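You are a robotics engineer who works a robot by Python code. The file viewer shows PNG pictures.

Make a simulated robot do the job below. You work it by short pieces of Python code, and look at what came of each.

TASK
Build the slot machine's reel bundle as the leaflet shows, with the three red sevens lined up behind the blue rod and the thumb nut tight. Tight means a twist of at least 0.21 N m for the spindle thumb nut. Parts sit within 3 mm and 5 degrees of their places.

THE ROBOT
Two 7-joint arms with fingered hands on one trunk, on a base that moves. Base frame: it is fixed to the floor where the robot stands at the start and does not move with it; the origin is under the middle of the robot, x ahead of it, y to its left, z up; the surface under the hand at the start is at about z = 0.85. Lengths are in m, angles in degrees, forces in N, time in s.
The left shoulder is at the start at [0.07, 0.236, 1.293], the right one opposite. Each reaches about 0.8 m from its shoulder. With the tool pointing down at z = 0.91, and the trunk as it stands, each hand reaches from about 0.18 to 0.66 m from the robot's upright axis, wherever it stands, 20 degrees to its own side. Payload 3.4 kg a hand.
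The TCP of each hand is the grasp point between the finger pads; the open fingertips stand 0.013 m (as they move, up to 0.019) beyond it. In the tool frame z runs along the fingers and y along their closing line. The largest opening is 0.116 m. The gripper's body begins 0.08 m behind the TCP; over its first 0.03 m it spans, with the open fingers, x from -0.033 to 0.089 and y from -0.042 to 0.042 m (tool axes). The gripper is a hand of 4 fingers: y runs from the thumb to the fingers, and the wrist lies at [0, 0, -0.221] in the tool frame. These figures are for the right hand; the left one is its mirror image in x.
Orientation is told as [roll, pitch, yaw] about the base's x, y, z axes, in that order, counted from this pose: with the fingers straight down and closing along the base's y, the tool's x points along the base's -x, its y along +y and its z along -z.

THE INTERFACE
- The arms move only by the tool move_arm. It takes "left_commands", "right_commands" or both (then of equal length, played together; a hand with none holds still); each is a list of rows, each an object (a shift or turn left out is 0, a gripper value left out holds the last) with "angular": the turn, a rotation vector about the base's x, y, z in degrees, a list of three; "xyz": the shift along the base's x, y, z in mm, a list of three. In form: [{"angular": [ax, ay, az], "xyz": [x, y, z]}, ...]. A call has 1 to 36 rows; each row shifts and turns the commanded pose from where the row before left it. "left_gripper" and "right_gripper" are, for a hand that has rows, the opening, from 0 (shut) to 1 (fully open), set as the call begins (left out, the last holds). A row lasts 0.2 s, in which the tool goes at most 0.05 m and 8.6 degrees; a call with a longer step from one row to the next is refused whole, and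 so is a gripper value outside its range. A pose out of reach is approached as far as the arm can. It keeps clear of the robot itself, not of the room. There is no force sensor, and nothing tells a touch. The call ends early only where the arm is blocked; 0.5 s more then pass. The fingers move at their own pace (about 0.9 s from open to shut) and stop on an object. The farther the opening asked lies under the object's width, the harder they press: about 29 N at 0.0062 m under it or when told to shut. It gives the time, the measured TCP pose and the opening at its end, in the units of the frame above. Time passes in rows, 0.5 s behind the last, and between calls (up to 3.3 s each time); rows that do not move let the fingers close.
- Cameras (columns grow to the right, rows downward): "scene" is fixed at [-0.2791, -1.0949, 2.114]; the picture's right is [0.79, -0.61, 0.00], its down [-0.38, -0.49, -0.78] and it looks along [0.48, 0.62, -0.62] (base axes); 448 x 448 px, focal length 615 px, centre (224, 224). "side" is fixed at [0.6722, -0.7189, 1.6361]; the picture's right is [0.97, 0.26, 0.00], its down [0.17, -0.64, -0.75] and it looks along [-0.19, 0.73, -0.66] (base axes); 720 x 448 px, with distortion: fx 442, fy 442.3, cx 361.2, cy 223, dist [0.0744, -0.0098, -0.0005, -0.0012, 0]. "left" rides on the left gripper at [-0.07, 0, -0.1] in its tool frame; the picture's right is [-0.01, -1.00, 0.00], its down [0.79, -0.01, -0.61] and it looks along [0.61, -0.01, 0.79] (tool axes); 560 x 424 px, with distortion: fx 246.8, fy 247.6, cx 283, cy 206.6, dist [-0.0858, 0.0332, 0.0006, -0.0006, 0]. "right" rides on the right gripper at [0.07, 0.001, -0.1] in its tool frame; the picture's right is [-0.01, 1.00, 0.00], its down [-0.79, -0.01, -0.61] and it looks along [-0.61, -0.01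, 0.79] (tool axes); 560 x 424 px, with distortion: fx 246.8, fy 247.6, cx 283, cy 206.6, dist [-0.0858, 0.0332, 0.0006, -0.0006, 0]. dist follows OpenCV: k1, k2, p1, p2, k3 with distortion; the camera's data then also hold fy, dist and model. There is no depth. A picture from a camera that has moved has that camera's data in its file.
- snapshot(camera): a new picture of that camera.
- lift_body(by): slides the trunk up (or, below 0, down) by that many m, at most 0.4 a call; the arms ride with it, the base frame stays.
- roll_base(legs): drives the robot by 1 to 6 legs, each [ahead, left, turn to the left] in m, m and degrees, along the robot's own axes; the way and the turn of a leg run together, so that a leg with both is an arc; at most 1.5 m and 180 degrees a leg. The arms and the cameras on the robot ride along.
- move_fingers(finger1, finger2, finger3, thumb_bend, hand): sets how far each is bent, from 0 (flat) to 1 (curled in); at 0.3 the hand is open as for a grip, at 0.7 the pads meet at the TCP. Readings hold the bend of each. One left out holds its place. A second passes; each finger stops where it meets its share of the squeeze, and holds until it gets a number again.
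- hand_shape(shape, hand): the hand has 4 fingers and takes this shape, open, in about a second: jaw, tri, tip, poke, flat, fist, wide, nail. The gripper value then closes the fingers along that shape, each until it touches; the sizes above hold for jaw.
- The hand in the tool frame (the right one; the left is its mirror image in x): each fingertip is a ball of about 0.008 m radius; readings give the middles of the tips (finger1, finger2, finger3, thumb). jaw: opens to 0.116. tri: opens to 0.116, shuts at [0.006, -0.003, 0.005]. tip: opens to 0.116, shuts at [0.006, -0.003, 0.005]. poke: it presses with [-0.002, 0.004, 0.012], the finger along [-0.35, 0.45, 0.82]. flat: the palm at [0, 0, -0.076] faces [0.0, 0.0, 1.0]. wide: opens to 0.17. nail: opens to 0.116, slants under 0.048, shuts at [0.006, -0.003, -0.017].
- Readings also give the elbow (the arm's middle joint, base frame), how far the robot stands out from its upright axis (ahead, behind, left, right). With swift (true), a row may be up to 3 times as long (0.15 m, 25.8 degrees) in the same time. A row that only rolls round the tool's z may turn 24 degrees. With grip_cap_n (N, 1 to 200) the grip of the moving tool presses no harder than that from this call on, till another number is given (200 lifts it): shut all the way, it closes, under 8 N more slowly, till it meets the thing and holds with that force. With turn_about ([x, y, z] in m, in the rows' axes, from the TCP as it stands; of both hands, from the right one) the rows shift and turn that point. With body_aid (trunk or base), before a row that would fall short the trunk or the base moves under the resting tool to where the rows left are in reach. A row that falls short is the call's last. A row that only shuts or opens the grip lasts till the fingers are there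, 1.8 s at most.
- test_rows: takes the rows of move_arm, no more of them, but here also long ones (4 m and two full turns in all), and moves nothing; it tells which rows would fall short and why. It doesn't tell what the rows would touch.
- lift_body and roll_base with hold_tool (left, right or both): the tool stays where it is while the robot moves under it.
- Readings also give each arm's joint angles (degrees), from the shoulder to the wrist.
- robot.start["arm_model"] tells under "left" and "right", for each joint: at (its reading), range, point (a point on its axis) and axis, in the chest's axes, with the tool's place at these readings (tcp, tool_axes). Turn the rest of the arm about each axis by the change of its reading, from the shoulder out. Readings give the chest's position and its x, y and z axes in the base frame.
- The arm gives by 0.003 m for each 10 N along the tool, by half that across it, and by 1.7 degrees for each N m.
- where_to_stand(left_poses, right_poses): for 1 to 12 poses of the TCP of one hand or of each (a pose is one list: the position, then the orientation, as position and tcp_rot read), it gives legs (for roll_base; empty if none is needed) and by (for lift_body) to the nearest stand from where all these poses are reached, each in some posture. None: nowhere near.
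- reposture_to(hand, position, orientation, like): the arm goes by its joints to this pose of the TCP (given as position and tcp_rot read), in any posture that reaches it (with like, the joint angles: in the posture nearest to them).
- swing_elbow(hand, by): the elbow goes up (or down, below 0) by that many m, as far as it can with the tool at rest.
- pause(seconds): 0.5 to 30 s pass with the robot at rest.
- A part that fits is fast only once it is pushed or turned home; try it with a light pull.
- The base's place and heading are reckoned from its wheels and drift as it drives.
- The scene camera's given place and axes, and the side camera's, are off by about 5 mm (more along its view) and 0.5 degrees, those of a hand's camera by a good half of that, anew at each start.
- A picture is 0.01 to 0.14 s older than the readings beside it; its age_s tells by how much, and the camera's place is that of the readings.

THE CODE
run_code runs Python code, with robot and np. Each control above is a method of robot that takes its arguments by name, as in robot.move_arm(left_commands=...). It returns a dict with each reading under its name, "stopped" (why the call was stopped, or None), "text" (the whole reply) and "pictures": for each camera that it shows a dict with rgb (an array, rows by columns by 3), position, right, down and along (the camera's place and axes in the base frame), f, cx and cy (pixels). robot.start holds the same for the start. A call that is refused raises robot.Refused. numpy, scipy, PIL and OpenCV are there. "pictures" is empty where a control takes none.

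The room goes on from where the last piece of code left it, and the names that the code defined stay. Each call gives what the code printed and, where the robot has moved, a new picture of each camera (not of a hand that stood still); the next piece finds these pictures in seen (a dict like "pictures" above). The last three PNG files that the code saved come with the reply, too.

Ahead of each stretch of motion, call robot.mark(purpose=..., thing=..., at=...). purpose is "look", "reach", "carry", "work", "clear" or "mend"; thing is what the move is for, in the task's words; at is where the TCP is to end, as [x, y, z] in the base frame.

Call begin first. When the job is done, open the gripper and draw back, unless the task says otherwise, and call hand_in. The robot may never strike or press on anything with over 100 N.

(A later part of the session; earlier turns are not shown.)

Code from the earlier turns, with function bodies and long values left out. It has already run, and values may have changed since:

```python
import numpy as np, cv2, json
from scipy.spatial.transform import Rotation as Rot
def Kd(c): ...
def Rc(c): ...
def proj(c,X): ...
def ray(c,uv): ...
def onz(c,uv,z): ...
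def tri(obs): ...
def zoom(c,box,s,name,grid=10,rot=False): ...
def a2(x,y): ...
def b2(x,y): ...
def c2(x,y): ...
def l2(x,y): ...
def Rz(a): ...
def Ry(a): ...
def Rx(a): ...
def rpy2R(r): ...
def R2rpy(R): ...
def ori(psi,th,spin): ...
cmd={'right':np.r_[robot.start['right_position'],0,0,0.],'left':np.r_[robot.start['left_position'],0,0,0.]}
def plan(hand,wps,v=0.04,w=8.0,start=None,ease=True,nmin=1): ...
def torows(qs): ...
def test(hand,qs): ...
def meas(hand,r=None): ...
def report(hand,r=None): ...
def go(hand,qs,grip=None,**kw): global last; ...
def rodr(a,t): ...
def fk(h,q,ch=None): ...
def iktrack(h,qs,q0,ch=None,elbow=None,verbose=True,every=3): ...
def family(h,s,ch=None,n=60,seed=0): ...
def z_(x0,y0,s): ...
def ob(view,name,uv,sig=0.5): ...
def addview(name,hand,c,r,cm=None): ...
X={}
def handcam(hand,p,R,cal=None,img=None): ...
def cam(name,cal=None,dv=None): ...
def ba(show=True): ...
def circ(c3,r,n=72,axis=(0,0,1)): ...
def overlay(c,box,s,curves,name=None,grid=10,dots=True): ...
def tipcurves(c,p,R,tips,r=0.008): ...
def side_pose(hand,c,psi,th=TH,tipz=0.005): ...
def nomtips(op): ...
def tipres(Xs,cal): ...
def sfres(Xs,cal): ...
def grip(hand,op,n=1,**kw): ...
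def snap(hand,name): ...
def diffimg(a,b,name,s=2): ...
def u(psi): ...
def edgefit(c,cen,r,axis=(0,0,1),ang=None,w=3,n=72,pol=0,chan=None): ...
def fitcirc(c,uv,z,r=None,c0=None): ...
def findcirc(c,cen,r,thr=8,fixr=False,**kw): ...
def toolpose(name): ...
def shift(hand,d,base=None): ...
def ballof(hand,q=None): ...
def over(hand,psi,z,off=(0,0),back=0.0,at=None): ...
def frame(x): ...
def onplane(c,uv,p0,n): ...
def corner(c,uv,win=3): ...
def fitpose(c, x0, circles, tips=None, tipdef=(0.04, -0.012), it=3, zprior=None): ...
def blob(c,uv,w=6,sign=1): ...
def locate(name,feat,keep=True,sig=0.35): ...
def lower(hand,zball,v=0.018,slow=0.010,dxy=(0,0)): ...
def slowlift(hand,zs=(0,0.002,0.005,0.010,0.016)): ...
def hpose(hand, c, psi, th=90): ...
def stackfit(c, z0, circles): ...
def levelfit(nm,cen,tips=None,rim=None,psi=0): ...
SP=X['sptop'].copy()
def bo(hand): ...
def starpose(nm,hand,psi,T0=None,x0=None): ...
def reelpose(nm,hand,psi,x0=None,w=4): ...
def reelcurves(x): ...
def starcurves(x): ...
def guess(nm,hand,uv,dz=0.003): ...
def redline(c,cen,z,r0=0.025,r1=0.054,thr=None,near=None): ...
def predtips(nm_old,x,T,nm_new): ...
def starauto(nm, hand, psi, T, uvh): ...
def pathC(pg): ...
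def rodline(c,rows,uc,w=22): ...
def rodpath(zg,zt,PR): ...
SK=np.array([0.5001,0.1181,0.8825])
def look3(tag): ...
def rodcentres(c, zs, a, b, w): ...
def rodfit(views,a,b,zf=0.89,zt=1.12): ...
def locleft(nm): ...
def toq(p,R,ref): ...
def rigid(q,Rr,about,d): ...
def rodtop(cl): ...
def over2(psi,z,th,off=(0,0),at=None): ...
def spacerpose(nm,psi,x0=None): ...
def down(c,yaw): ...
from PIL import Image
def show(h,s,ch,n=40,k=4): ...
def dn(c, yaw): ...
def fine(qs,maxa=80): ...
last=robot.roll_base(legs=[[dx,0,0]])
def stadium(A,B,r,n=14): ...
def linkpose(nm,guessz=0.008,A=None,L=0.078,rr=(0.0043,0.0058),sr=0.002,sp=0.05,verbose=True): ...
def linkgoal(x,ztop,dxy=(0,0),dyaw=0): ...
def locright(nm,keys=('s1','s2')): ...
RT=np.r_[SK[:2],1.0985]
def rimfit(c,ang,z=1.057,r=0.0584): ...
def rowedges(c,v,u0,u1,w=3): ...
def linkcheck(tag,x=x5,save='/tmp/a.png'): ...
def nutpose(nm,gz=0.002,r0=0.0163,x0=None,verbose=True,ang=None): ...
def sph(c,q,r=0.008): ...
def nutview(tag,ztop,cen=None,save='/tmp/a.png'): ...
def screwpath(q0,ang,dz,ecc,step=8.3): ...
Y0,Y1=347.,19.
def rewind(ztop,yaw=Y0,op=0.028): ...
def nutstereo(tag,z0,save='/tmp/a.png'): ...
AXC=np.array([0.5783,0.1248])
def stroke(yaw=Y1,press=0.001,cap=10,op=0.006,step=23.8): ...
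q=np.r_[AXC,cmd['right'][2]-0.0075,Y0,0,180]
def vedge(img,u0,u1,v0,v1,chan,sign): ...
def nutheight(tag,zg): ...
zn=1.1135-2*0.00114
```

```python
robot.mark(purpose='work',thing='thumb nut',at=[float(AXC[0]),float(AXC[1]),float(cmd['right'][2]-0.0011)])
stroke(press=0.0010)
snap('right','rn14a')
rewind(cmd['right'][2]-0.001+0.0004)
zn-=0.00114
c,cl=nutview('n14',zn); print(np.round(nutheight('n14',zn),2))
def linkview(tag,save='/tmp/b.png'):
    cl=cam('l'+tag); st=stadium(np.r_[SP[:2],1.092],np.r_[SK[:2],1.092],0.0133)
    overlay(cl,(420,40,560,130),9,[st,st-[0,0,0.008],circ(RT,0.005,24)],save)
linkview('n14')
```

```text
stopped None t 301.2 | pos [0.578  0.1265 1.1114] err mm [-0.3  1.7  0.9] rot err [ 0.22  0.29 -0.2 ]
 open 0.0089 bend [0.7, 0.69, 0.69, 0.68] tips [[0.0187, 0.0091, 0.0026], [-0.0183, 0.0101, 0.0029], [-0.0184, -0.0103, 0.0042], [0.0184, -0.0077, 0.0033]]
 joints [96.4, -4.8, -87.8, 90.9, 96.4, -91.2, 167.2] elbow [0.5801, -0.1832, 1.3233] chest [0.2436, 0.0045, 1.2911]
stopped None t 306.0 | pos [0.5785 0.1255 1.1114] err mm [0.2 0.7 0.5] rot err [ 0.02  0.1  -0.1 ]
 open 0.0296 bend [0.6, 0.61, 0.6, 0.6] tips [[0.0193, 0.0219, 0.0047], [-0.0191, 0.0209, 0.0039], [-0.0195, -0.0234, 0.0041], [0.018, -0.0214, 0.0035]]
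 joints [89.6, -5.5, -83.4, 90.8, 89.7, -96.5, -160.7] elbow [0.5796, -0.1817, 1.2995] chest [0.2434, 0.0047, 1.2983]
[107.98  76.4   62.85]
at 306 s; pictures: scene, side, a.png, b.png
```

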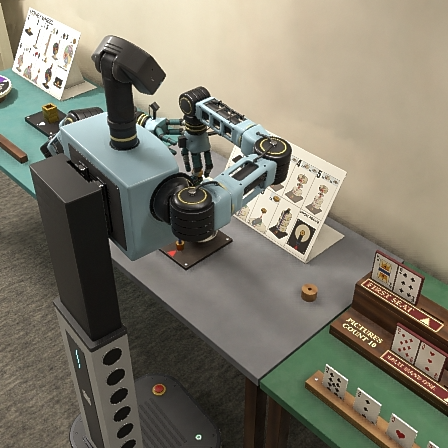

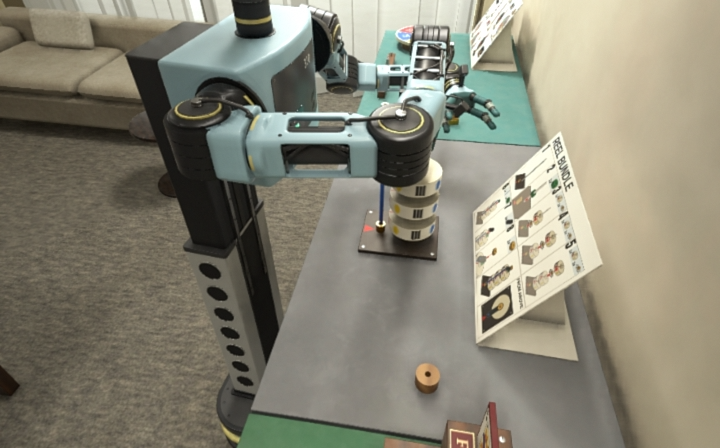

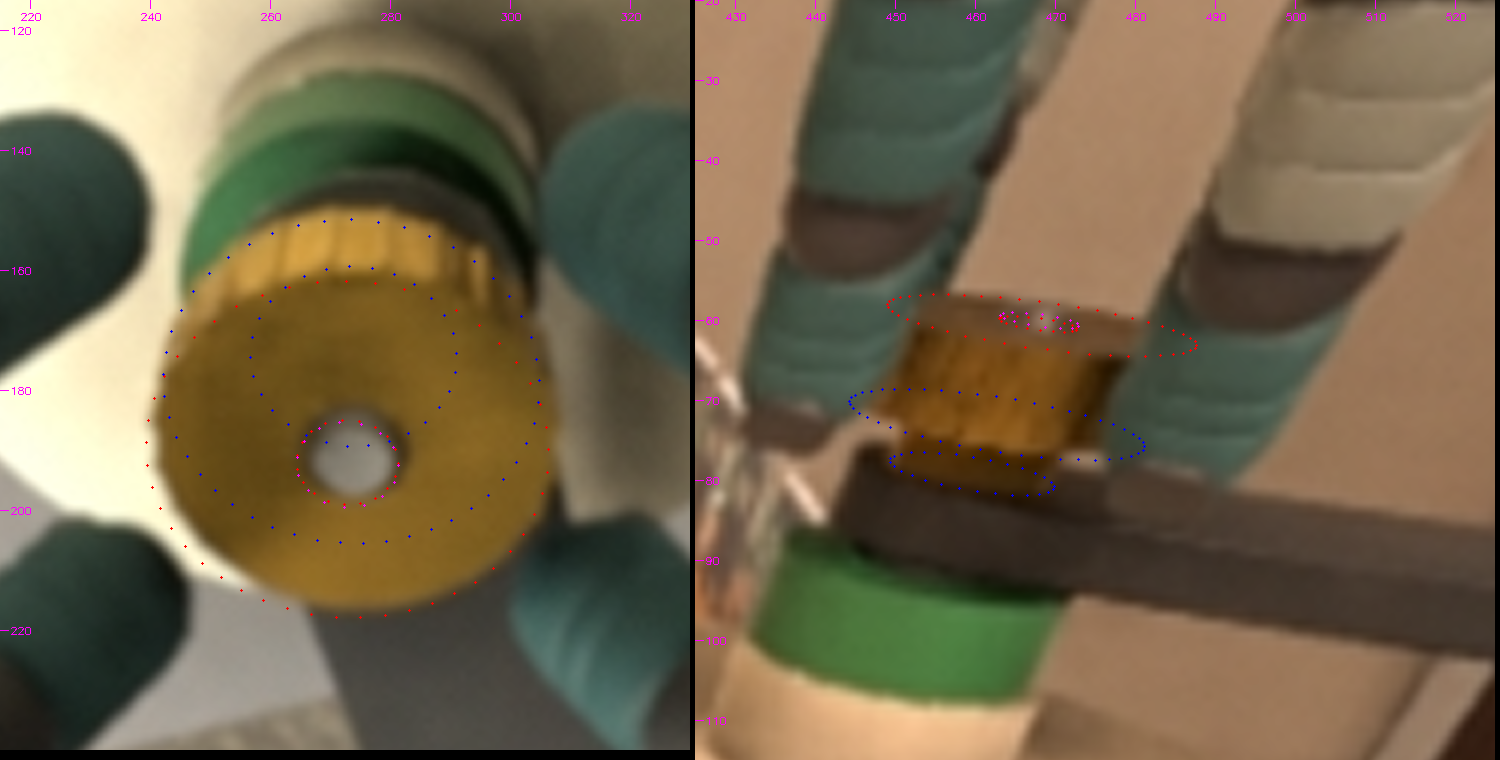

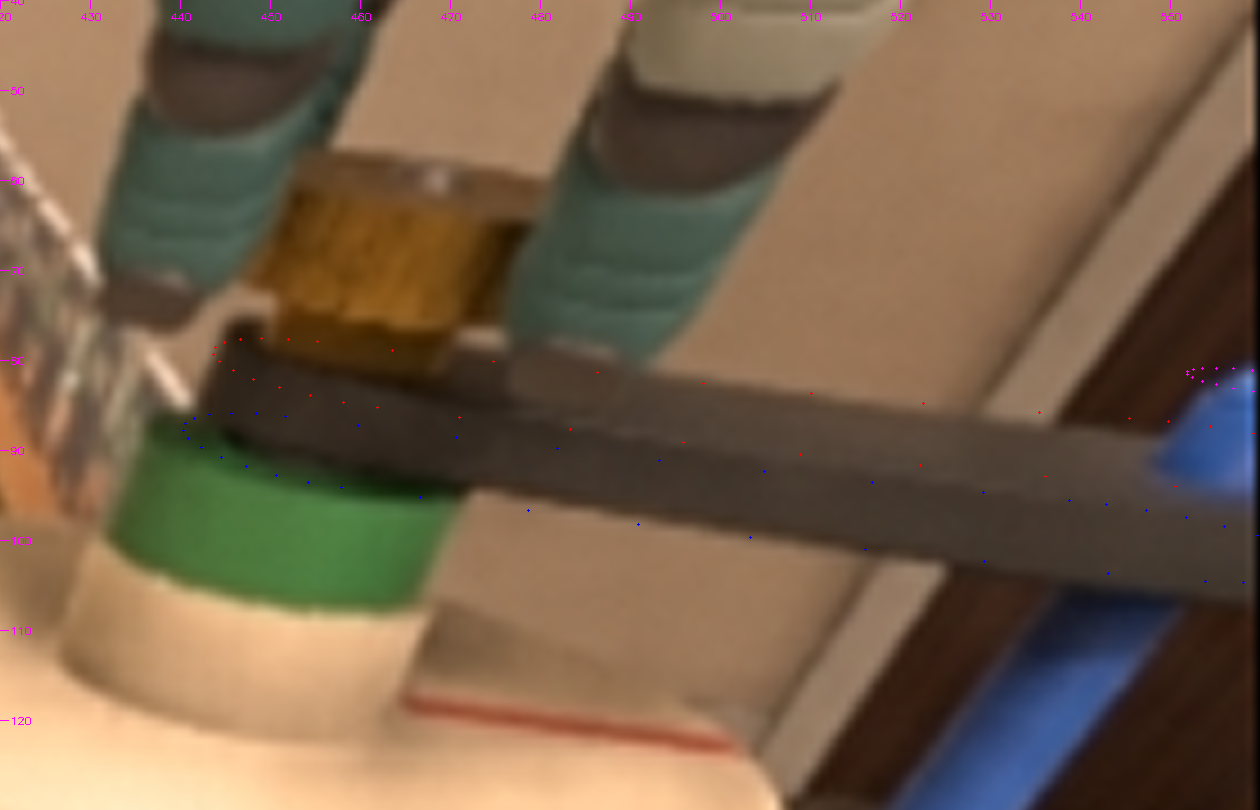

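```python
def lag(r=None):
    r=r or last; p,R=meas('right',r); return Rot.from_matrix(R@ori(*cmd['right'][3:]).T).as_rotvec(degrees=True)[2]
def lagfk(r=None):
    r=r or last; p,R,_,_=fk('right',r['right_joint angles']); return Rot.from_matrix(R@ori(*cmd['right'][3:]).T).as_rotvec(degrees=True)[2]
def turn(a,step=12):
    q0=cmd['right']; n=int(np.ceil(abs(a)/step)); return go('right',np.array([np.r_[q0[:3],q0[3]+a*k/n,0,180] for k in range(n+1)]))
robot.mark(purpose='work',thing='thumb nut',at=[float(AXC[0]),float(AXC[1]),float(cmd['right'][2]-0.0006)])
stroke(yaw=Y0-110,press=0.0006); print('LAG',cmd['right'][3],lag(),lagfk()); L=[lag()]
c,cl,cs=look3('t0'); k=0
while lag()<0.55 and cmd['right'][3]-54>=Y1 and not last['stopped']:
    turn(-54,step=14); k+=1; print('LAG',cmd['right'][3],lag(),lagfk()); c,cl,cs=look3('t%d'%k)
im=Image.new('RGB',(5*345,750))
for i in range(k+1):
    im.paste(Image.fromarray(zoom(cam('rt%d'%i),(215,115,330,240),3,None,20)),(345*i,0)); im.paste(Image.fromarray(zoom(cam('lt%d'%i),(430,40,545,130),3,None,20)),(345*i,380))
im.save('/tmp/a.png')
```

```text
stopped None t 308.5 | pos [0.5782 0.126  1.1105] err mm [-0.1  1.2  0.2] rot err [-0.05 -0.08 -0.2 ]
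 open 0.01 bend [0.7, 0.69, 0.69, 0.67] tips [[0.019, 0.01, 0.0038], [-0.0189, 0.0102, 0.0032], [-0.0187, -0.0104, 0.0037], [0.019, -0.0097, 0.0028]]
 joints [88.5, -5.5, -83.2, 91.0, 88.4, -97.0, -50.4] elbow [0.5788, -0.1773, 1.2951] chest [0.2433, 0.0049, 1.2993]
LAG 237.0 -0.19999994923040593 -0.2990038970506141
stopped None t 309.8 | pos [0.5786 0.1262 1.1103] err mm [0.3 1.4 0. ] rot err [-0.11  0.19  0.4 ]
 open 0.01 bend [0.7, 0.69, 0.69, 0.67] tips [[0.019, 0.01, 0.0038], [-0.0189, 0.0102, 0.0032], [-0.0187, -0.0104, 0.0037], [0.019, -0.0097, 0.0028]]
 joints [88.7, -5.7, -83.0, 90.6, 88.9, -97.1, 3.0] elbow [0.5792, -0.1834, 1.2952] chest [0.244, 0.0047, 1.2972]
LAG 183.0 0.40017402522898055 0.16051263686300693
stopped None t 311.1 | pos [0.578  0.1257 1.11  ] err mm [-0.3  0.9 -0.3] rot err [-0.18  0.37  0.8 ]
 open 0.0087 bend [0.71, 0.69, 0.7, 0.68] tips [[0.0186, 0.0076, 0.0029], [-0.0186, 0.0115, 0.0038], [-0.0183, -0.0094, 0.0021], [0.0188, -0.0089, 0.0028]]
 joints [87.7, -5.6, -82.7, 90.8, 88.0, -97.6, 56.5] elbow [0.5796, -0.1779, 1.2935] chest [0.2436, 0.0053, 1.3013]
LAG 129.0 0.8003456134975223 0.635630041965913
at 311 s; pictures: scene, right, side, a.png
```

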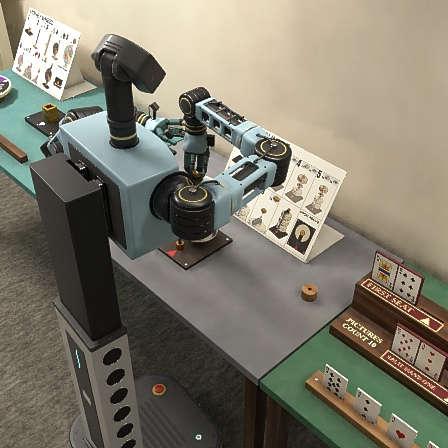

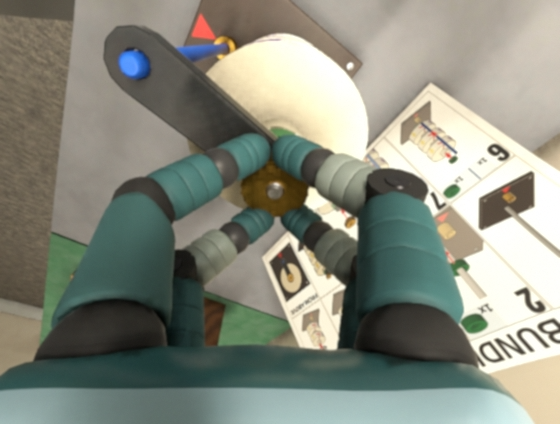

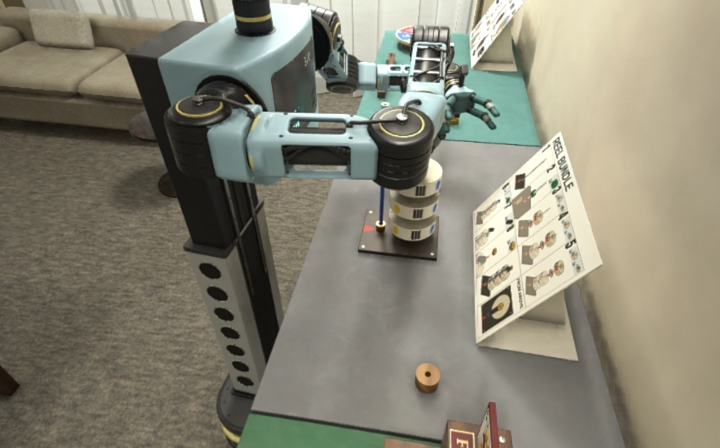

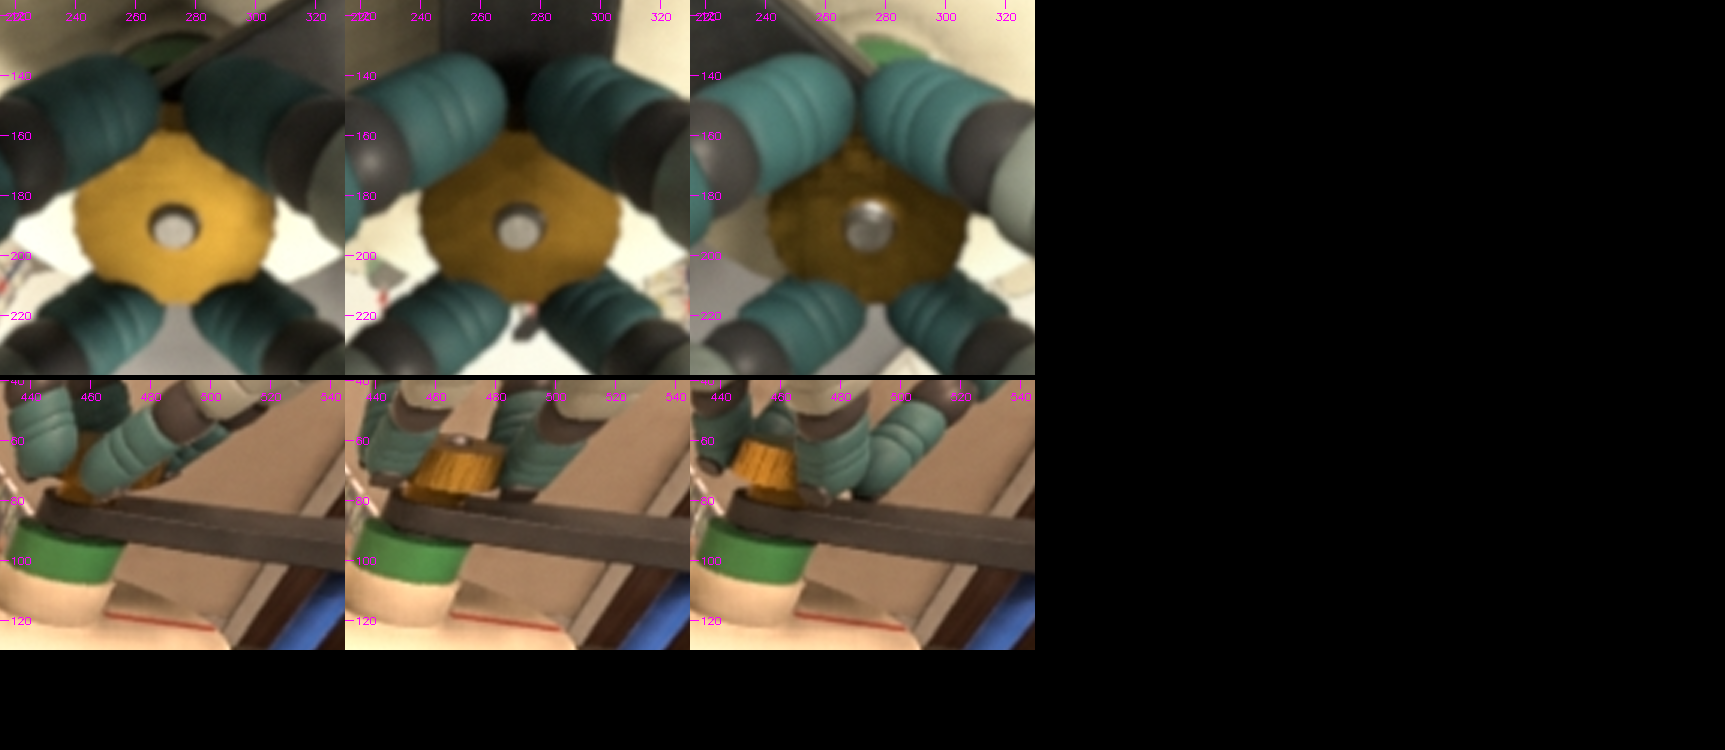

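```python
st=stadium(np.r_[SP[:2],1.0925],np.r_[SK[:2],1.0925],0.0133)
ims=[]
for t in ('n14','t0','t1','t2'):
    cl=cam('l'+t); cl=locate('l'+t,{'s3':blob(cl,(348,264),4),'s4':blob(cl,(355.5,203.2),3)},keep=False)
    img=cl['rgb']
    print(t,'ref',round(vedge(img,450,462,103,113,(1,0,0),1),2),'strap lower edge',[round(vedge(img,a0,a0+6,v0,v0+10,(1,0.5,0),1),2) for a0,v0 in ((476,91),(494,93),(508,95))])
    ims.append(overlay(cl,(425,50,560,115),6,[st,st-[0,0,0.008]]))
print('level strap would give',proj(cl,(st-[0,0,0.008])[28:]).round(1).tolist())
im=Image.new('RGB',(1620,780))
for i,a_ in enumerate(ims): im.paste(Image.fromarray(a_),(810*(i%2),390*(i//2)))
im.save('/tmp/a.png')
im=Image.new('RGB',(1680,560))
for i in range(3):
    z=zoom(cam('rt%d'%i),(234,150,314,230),7,None,0).astype(float); z=255*(z/255)**0.6
    im.paste(Image.fromarray(z.astype(np.uint8)),(560*i,0))
im.save('/tmp/b.png')
```

```text
located ln14 [-0.34  0.12  0.06] [-0.    0.02  0.02] res [ 0.3  0.2 -0.3 -0.2]
n14 ref 107.98 strap lower edge [np.float64(95.47), np.float64(98.48), np.float64(100.7)]
located lt0 [-1.47  0.48 -0.33] [ 0.05  0.08 -0.03] res [ 0.5  0.3 -0.3 -0. ]
t0 ref 107.9 strap lower edge [np.float64(95.02), np.float64(97.7), np.float64(99.83)]
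located lt1 [-1.47  0.47 -0.4 ] [ 0.06  0.08 -0.05] res [ 0.4  0.2 -0.1  0.1]
t1 ref 107.94 strap lower edge [np.float64(95.25), np.float64(97.84), np.float64(99.85)]
located lt2 [-1.46  0.47 -0.33] [ 0.05  0.08 -0.03] res [ 0.6  0.2 -0.3  0. ]
t2 ref 107.94 strap lower edge [np.float64(95.44), np.float64(98.09), np.float64(100.04)]
level strap would give [[465.9, 94.8], [459.0, 86.9], [477.8, 96.3], [469.9, 88.2], [489.9, 97.7], [481.0, 89.5], [502.4, 99.1], [492.3, 90.7], [515.1, 100.5], [503.9, 91.9], [528.3, 101.8], [515.8, 93.1], [542.0, 103.0], [528.1, 94.2]]
at 311 s; pictures: a.png, b.png
```

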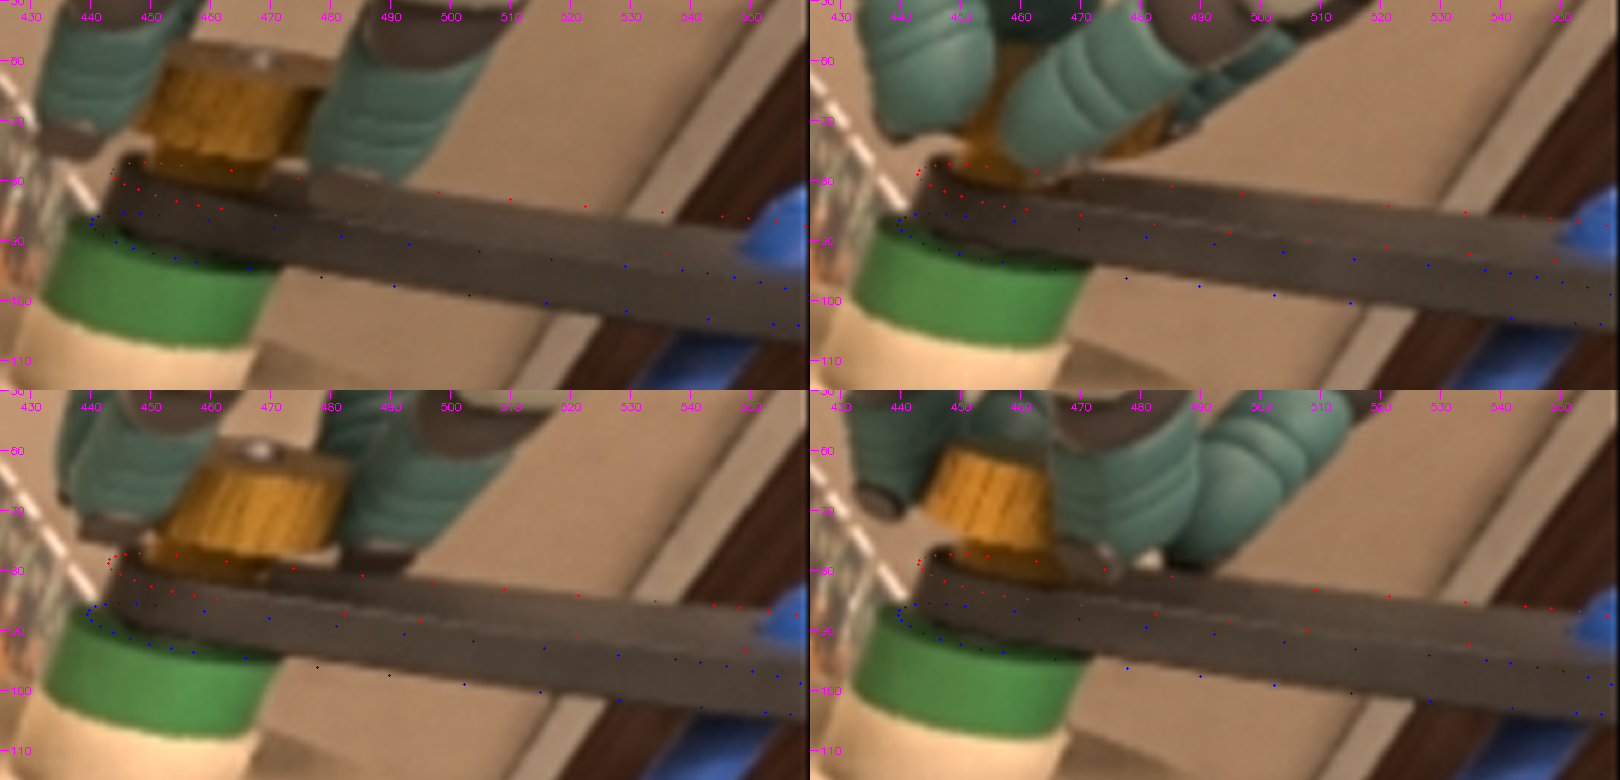

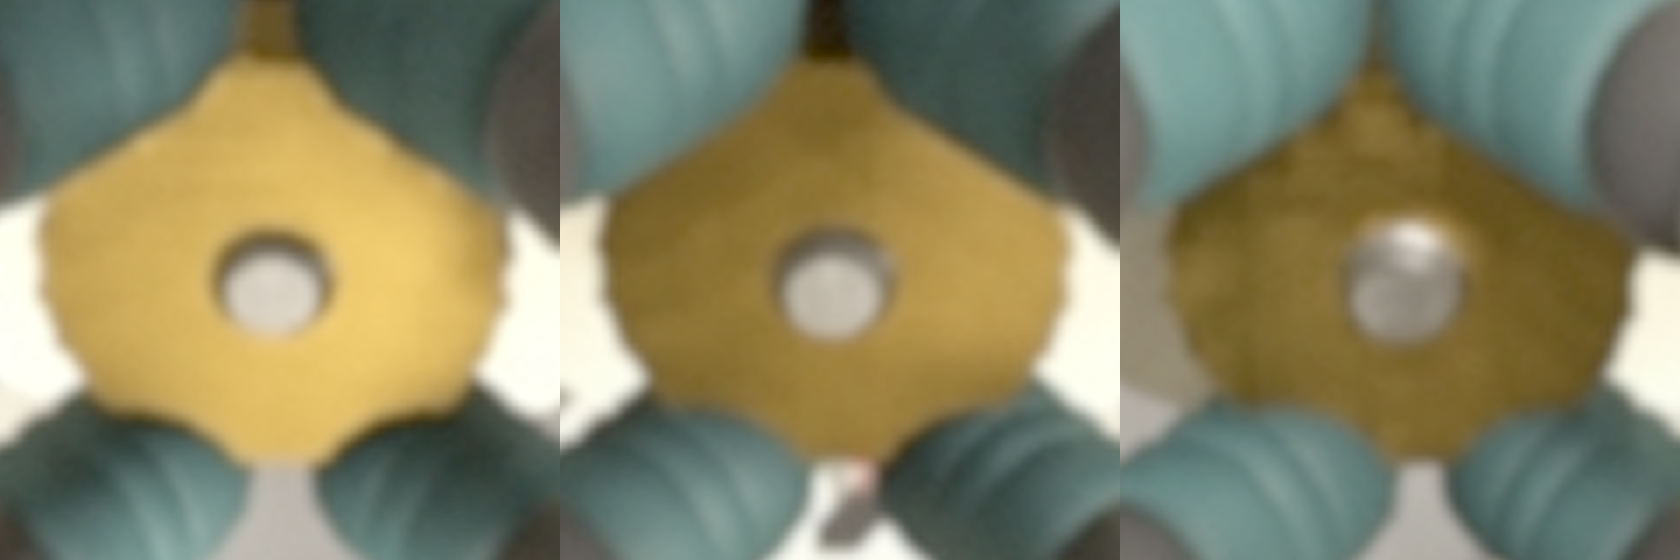

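```python
def bluemask(c):
    img=c['rgb'].astype(float); return (img[:,:,2]-img[:,:,0])/(img.sum(2)+40)
ims=[]
for t in ('lk10','lk11','t0','t1','t2'):
    c=cam('r'+t); print(t,toolpose('r'+t)[0])
    q=proj(c,RT)[0]; print('  predicted',q.round(1))
    box=(int(q[0])-50,int(q[1])-50,int(q[0])+50,int(q[1])+50)
    ims.append(overlay(c,box,3.5,[np.r_[circ(RT,0.005,24),circ(np.r_[SK[:2],1.093],0.005,24)],circ(X['socket'],0.012,24),stadium(np.r_[SP[:2],1.093],np.r_[SK[:2],1.093],0.0133)],grid=20))
im=Image.new('RGB',(1750,350))
for i,a_ in enumerate(ims): im.paste(Image.fromarray(a_),(350*i,0))
im.save('/tmp/a.png')
c=cam('rt2')
overlay(c,(90,0,380,200),5,[np.r_[circ(RT,0.005,24),circ(np.r_[SK[:2],1.093],0.005,24)],np.r_[circ(X['socket'],0.012,24),[X['s2'],X['s1'],X['s3']]],stadium(np.r_[SP[:2],1.093],np.r_[SK[:2],1.093],0.0133),circ(np.r_[SP[:2],1.057],0.058,90)],'/tmp/b.png',grid=20);
```

```text
lk10 [0.5387 0.1202 1.1034]
  predicted [275.2 104.1]
lk11 [0.5395 0.1198 1.1234]
  predicted [277.4  91. ]
t0 [0.5787 0.1254 1.11  ]
  predicted [424.8  74.4]
t1 [0.5787 0.1255 1.1097]
  predicted [259.5 -25.2]
t2 [0.578  0.1248 1.1098]
  predicted [118.3  88.7]
at 311 s; pictures: a.png, b.png
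```

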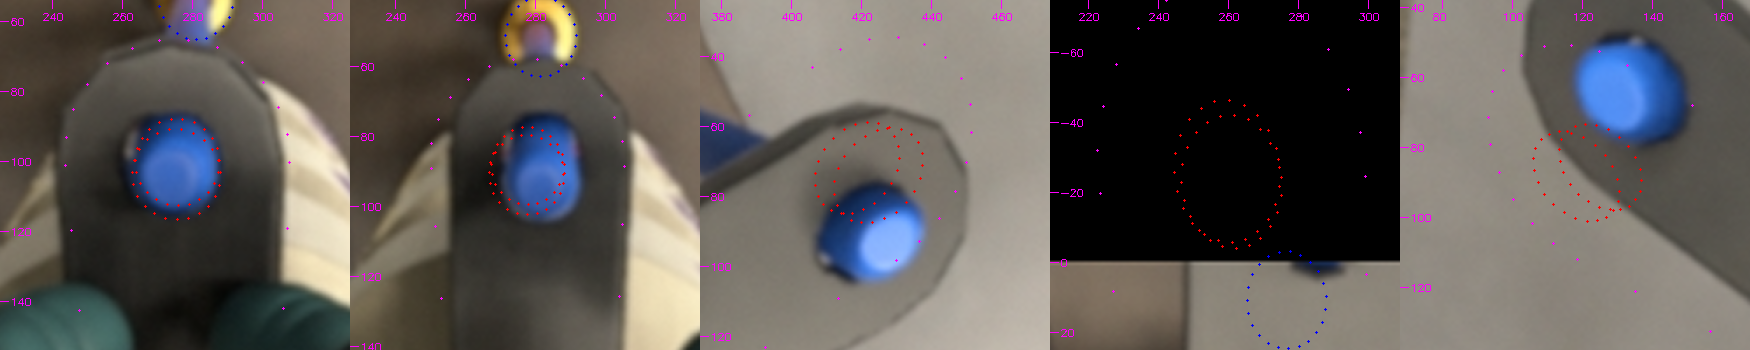

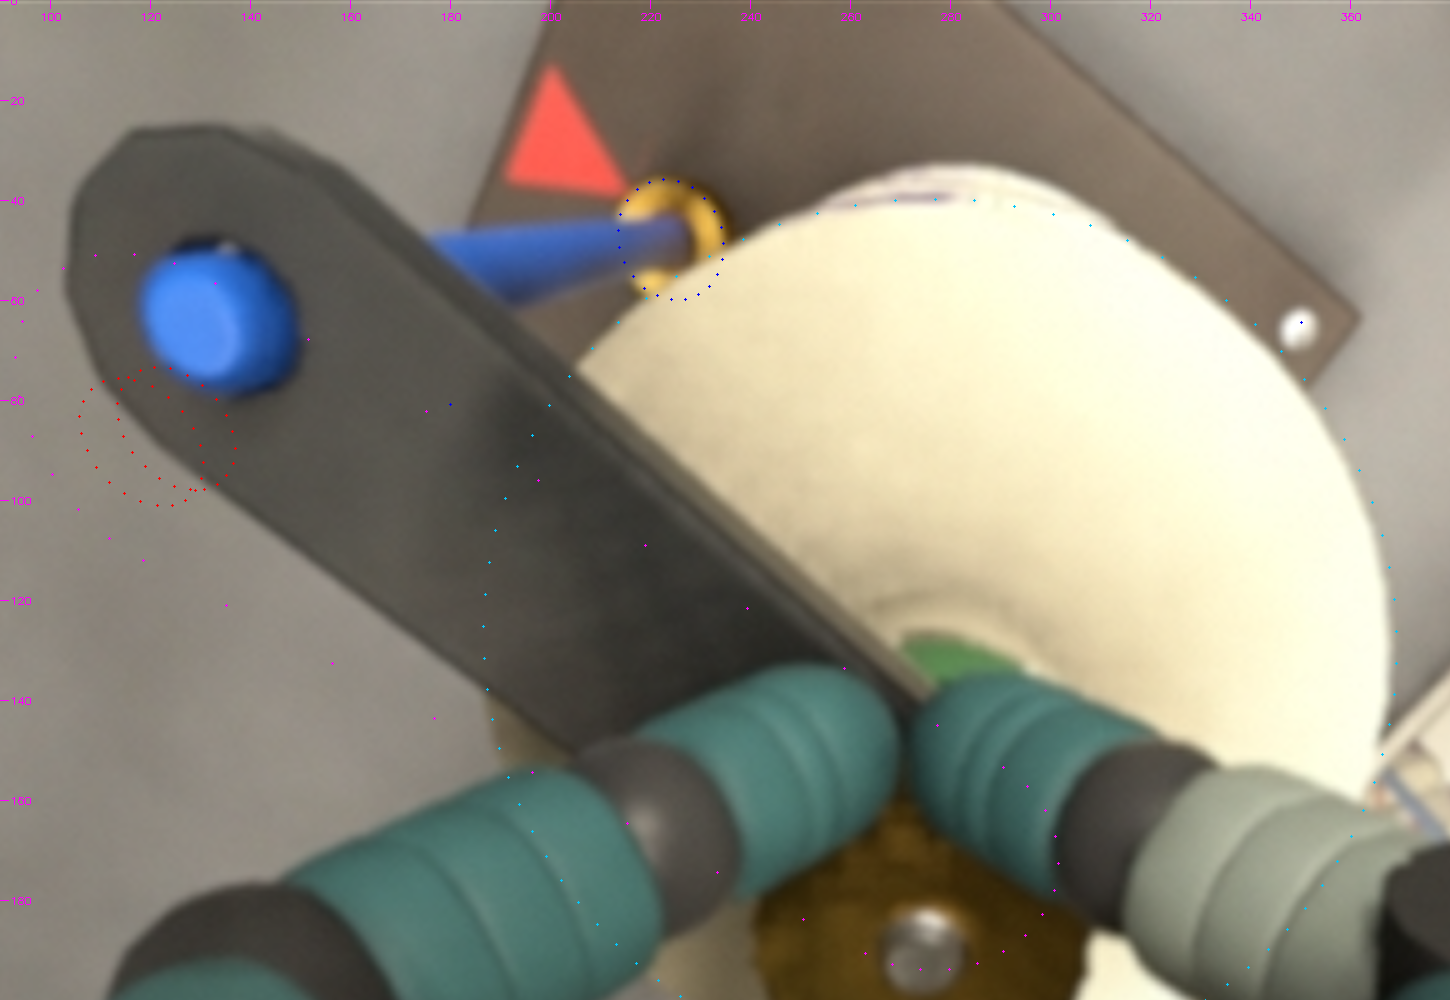

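```python
def rodcentre(t,uv,z=1.0985):
    c=cam('r'+t); P=onz(c,[uv],z)[0]; d=P[:2]-SP[:2]
    return P,np.round((P[:2]-SK[:2])*1000,1),round(np.degrees(np.arctan2(d[1],d[0]))%360,1),round(np.linalg.norm(d)*1000,1)
print('t0',rodcentre('t0',(427,93.3))); print('t2',rodcentre('t2',(128.3,64.5))); print('lk11',rodcentre('lk11',(280.5,94)),'lk10',rodcentre('lk10',(273.5,103.5)))
for t in ('roll','lk6','lk10','lk11','n1','n5','n10','n12','n13','n14','t0','t1','t2'):
    cl=cam('l'+t); img=cl['rgb'].astype(float); m=(img[:,:,0]-img[:,:,1])/(img[:,:,0]+25)
    out=[]
    for u0,v0 in ((470,119),(484,121),(496,122)):
        g=m[v0-4:v0+5,u0-2:u0+3].mean(1); w=np.maximum(g-np.median(g)-0.3*(g.max()-np.median(g)),0); out.append(v0-4+w@np.arange(9)/w.sum())
    ref=vedge(cl['rgb'],450,462,103,113,(1,0,0),1)
    print(t,np.round(np.array(out)-ref,2))
print('per degree at the outer point',proj(cl,np.r_[SP[:2]+0.05*u(186)[:2],1.057])-proj(cl,np.r_[SP[:2]+0.05*u(185)[:2],1.057]))
a_=zoom(cam('Spreroll'),(365,140,455,250),7,None); b_=zoom(cam('St2'),(365,140,455,250),7,None)
im=Image.new('RGB',(1270,770)); im.paste(Image.fromarray(a_),(0,0)); im.paste(Image.fromarray(b_),(640,0)); im.save('/tmp/a.png')
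a_=zoom(cam('lroll'),(350,50,560,260),4,None,20); b_=zoom(cam('lt2'),(350,50,560,260),4,None,20)
im=Image.new('RGB',(1690,840)); im.paste(Image.fromarray(a_),(0,0)); im.paste(Image.fromarray(b_),(850,0)); im.save('/tmp/b.png')
```

```text
t0 (array([0.5013, 0.1259, 1.0985]), array([1.2, 7.8]), np.float64(180.0), np.float64(76.8))
t2 (array([0.5003, 0.1297, 1.0985]), array([ 0.2, 11.6]), np.float64(177.2), np.float64(77.8))
lk11 (array([0.5013, 0.1196, 1.0985]), array([1.2, 1.5]), np.float64(184.7), np.float64(77.0)) lk10 (array([0.4999, 0.1174, 1.0985]), array([-0.2, -0.7]), np.float64(186.2), np.float64(78.6))
roll [11.07 12.93 14.37]
lk6 [10.89 12.75 14.48]
lk10 [11.05 12.9  14.52]
lk11 [10.86 12.65 14.34]
n1 [10.91 12.76 14.39]
n5 [10.89 12.63 14.28]
n10 [10.88 12.68 14.37]
n12 [10.85 12.63 14.33]
n13 [10.84 12.68 14.37]
n14 [10.86 12.73 14.36]
t0 [10.87 12.73 14.34]
t1 [10.89 12.75 14.38]
t2 [10.75 12.64 14.29]
per degree at the outer point [[-0.2888 -0.3324]]
at 311 s; pictures: a.png, b.png
```

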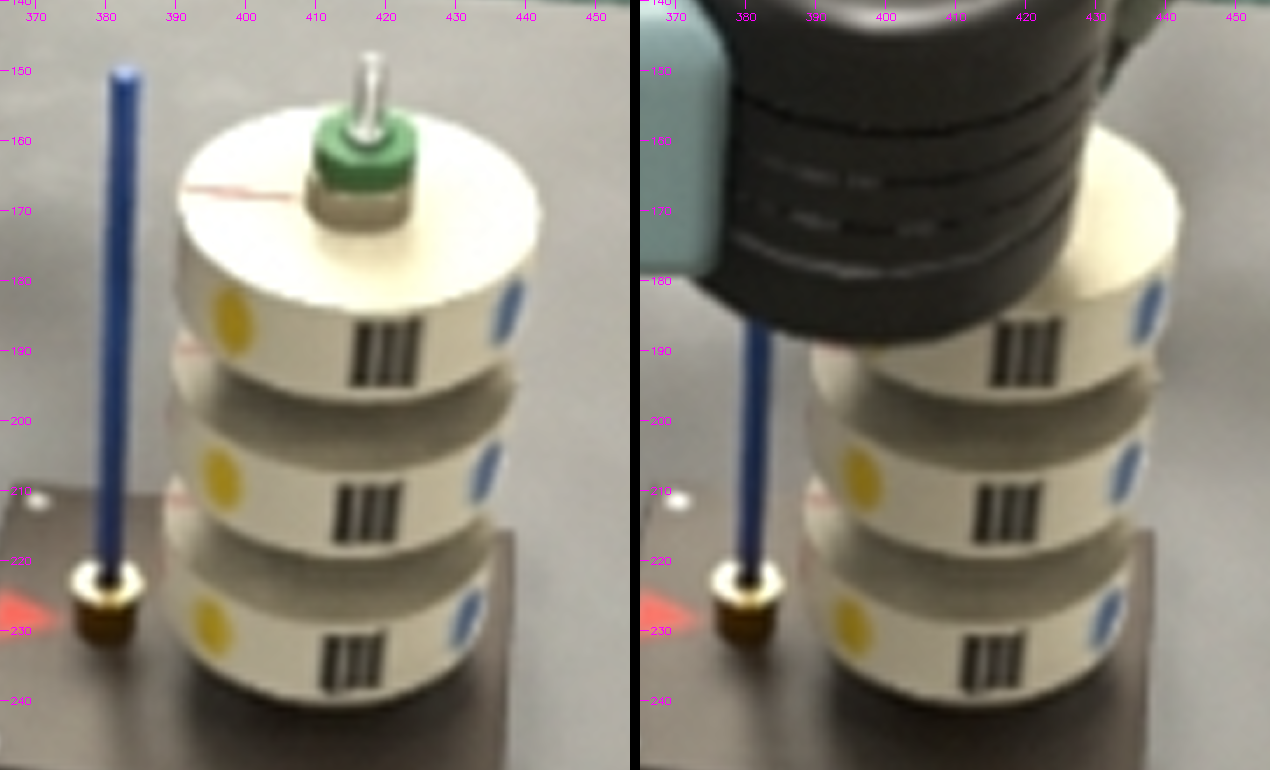

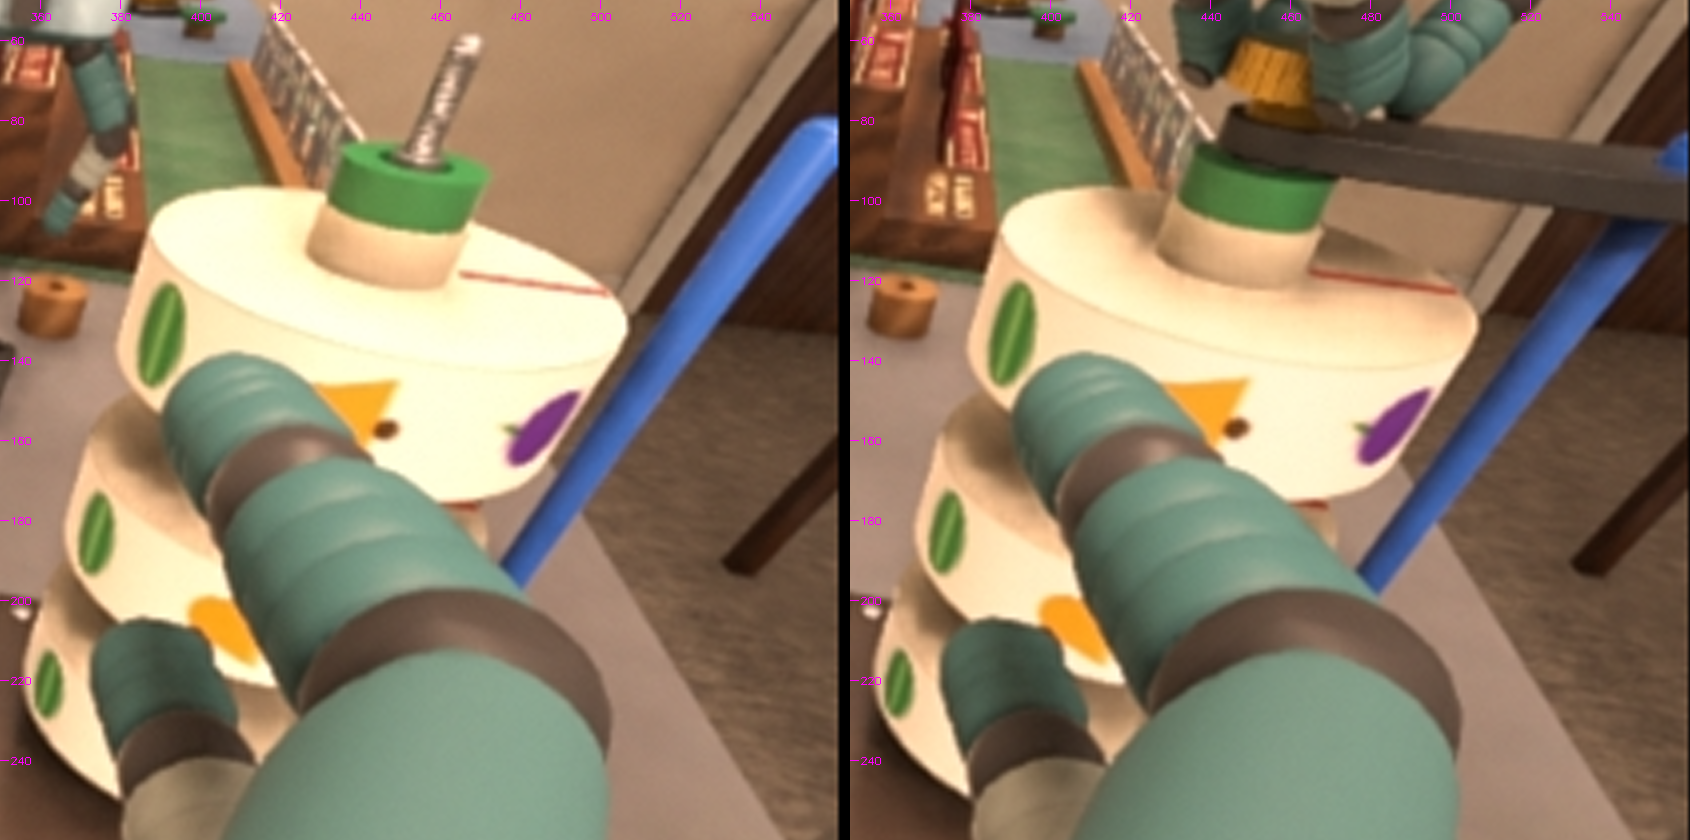

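```python
from scipy.ndimage import map_coordinates
def polar(c,cen,rr,aa,z=None):
    A,Rr=np.meshgrid(np.radians(aa),rr); P=np.c_[cen[0]+Rr.ravel()*np.cos(A.ravel()),cen[1]+Rr.ravel()*np.sin(A.ravel()),np.full(A.size,cen[2])]
    q=proj(c,P); return np.stack([map_coordinates(c['rgb'][:,:,k].astype(float),[q[:,1],q[:,0]],order=3) for k in range(3)],-1).reshape(A.shape+(3,))
rr=np.linspace(0.0135,0.019,45); rows=[]
for t,zt in (('n2',None),('n14',1.1101),('t0',1.1097),('t1',1.1095),('t2',1.1093)):
    c=cam('r'+t); p,R=toolpose('r'+t); yaw=np.degrees(np.arctan2(R[1,0],R[0,0]))
    uv0={'n2':(274.5,187.3),'n14':(274,189.5),'t0':(273,190),'t1':(273,190),'t2':(274.5,189.7)}[t]
    cen=onz(c,[uv0],p[2]-0.0008 if zt is None else zt)[0]
    o=polar(c,cen,rr,yaw+np.arange(-180,180,0.25)); o=255*(np.clip(o,0,255)/255)**0.6
    o=cv2.resize(o.astype(np.uint8),None,fx=1,fy=3); cv2.putText(o,t,(5,15),0,0.6,(255,0,0),2)
    for a0 in range(0,1440,60): cv2.line(o,(a0,125),(a0,135),(255,0,255),1)
    rows.append(o)
Image.fromarray(np.concatenate(rows)).save('/tmp/a.png')
rows=[]
for t,zt in (('n12',1.1135),('n13',1.1112),('n14',1.1101),('t0',1.1097),('t1',1.1095),('t2',1.1093)):
    cl=cam('l'+t); aa=np.radians(np.arange(10,150,0.125)); zz=np.linspace(zt+0.002,zt-0.013,60); A,Z=np.meshgrid(aa,zz)
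    q=proj(cl,np.c_[SP[0]+0.016*np.cos(A.ravel()),SP[1]+0.016*np.sin(A.ravel()),Z.ravel()])
    o=np.stack([map_coordinates(cl['rgb'][:,:,k].astype(float),[q[:,1],q[:,0]],order=3) for k in range(3)],-1).reshape(A.shape+(3,))
    o=cv2.resize(np.clip(o*1.3,0,255).astype(np.uint8),None,fx=1,fy=2); cv2.putText(o,t,(5,15),0,0.6,(255,0,0),2)
    for a0 in range(0,1120,120): cv2.line(o,(a0,110),(a0,120),(255,0,255),1)
    rows.append(o)
Image.fromarray(np.concatenate(rows)).save('/tmp/b.png')
```

```text
at 311 s; pictures: a.png, b.png
```

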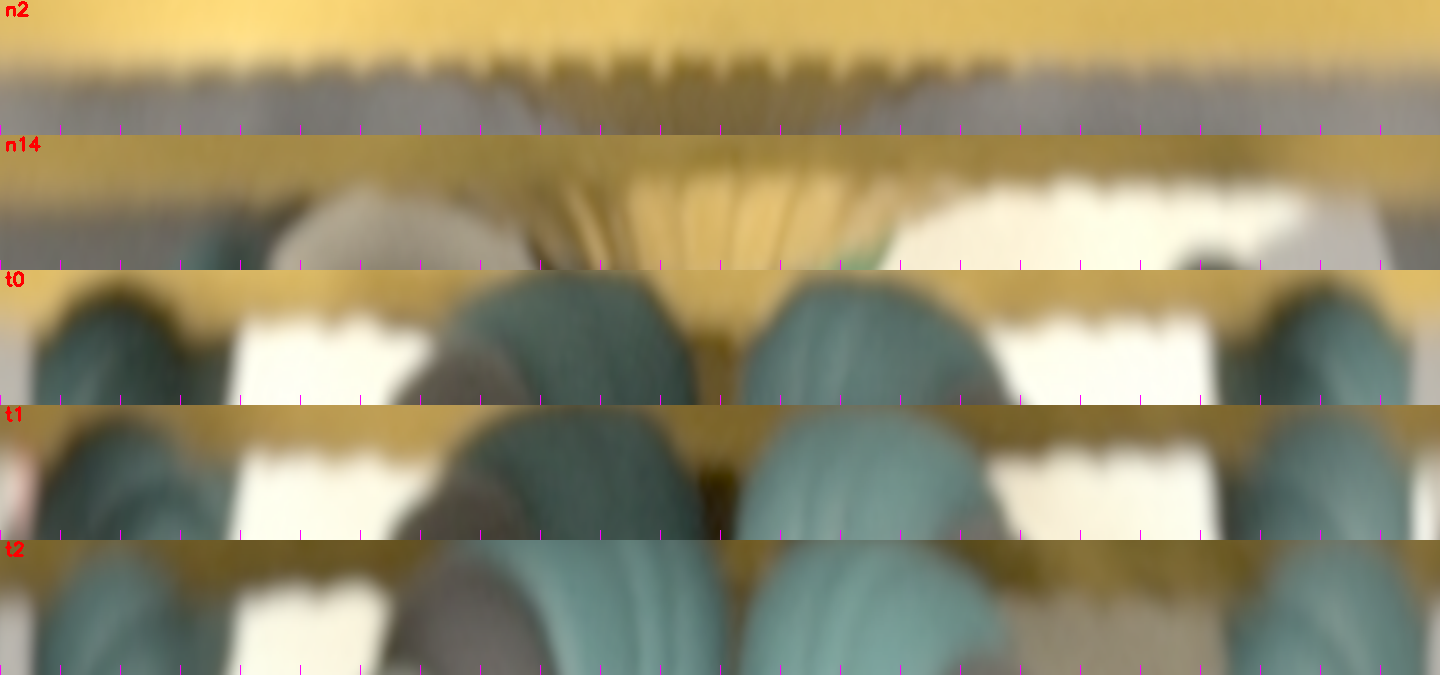

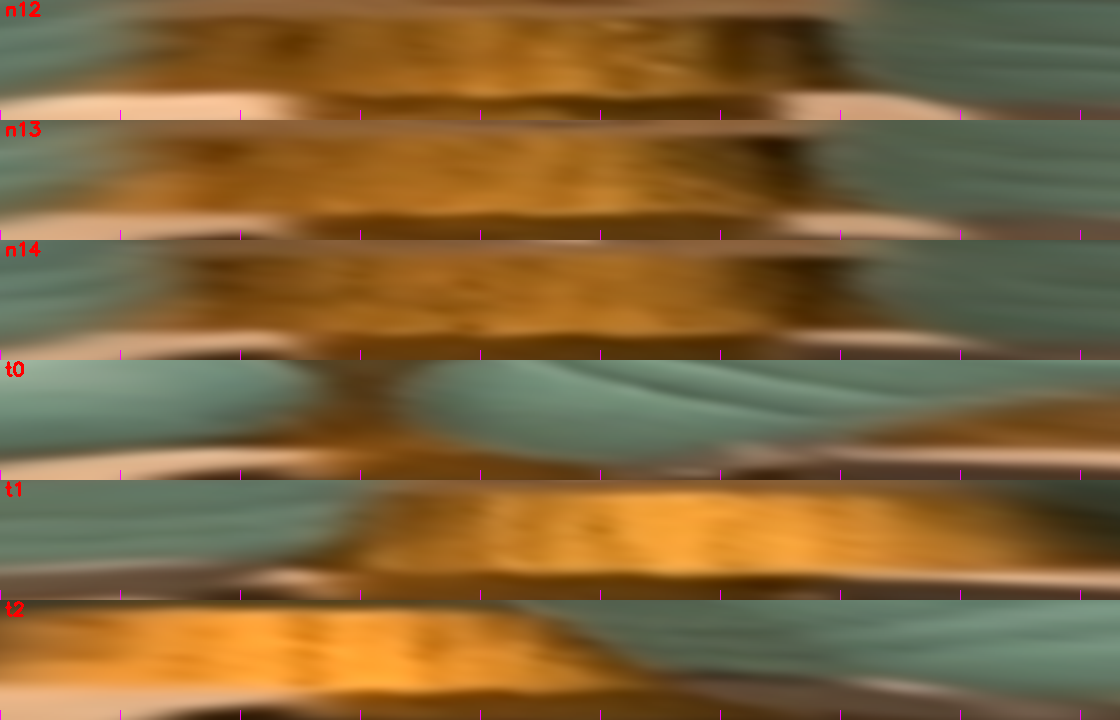

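```python
print(cmd['left'],toolpose('lt2')[0])
near=np.r_[0.5075,0.168,1.1095,-68,85,0]
qs=plan('left',[np.r_[0.56,0.29,1.10,-68,85,0],np.r_[0.505,0.21,1.1095,-68,85,0],near],v=0.03)
full=np.r_[qs,[near+[0,-0.012,0,0,0,0],near+[0,-0.026,0,0,0,0]]]
r=robot.test_rows(left_commands=torows(full)); print(r['text'])
iktrack('left',full,last['left_joint angles'],ch=np.array(last['chest position']),every=2);
```

```text
[  0.6786   0.3406   1.0804 -68.      85.       0.    ] [0.6775 0.3413 1.0795]
left hand would fall short: row 13 (row 13: joint 4 at its end (1 is at the shoulder); short by 0.008 m and 0.0 degrees; the last pose is in reach with the trunk moved by 0.05 m; with body_aid the robot looks for a place from which the rows are in reach)
left fingertips at the last pose, as now bent (base frame): [[0.565, 0.159, 1.127], [0.564, 0.162, 1.089], [0.453, 0.117, 1.09], [0.454, 0.114, 1.128]]
0 [  0.679   0.341   1.08  -68.     85.      0.   ] [-10.  48.  16.  85. 133. -82.   0.] elb [0.31 0.45 1.12] err 0.0
2 [  0.639   0.332   1.087 -68.     85.      0.   ] [-22.  46.  25.  95. 135. -81.   1.] elb [0.27 0.45 1.12] err 0.0
4 [  0.589   0.31    1.095 -68.     85.      0.   ] [-36.  40.  34. 108. 134. -80.   2.] elb [0.21 0.43 1.13] err 0.0
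6 [  0.546   0.278   1.102 -68.     85.      0.   ] [-46.  33.  39. 120. 133. -79.   3.] elb [0.17 0.4  1.13] err 0.0
8 [  0.512   0.235   1.108 -68.     85.      0.   ] [-53.  25.  40. 132. 130. -77.   3.] elb [0.13 0.38 1.14] err 0.0
10 [  0.506   0.182   1.11  -68.     85.      0.   ] [-56.  23.  33. 140. 123. -70.   3.] elb [0.12 0.36 1.14] err 0.0
12 [  0.507   0.156   1.11  -68.     85.      0.   ] [-56.  23.  28. 143. 119. -65.   5.] elb [0.12 0.36 1.14] err 0.0
13 [  0.507   0.142   1.11  -68.     85.      0.   ] [-56.  23.  25. 144. 116. -63.   5.] elb [0.12 0.36 1.14] err 0.0034
at 311 s; pictures: scene, side
```

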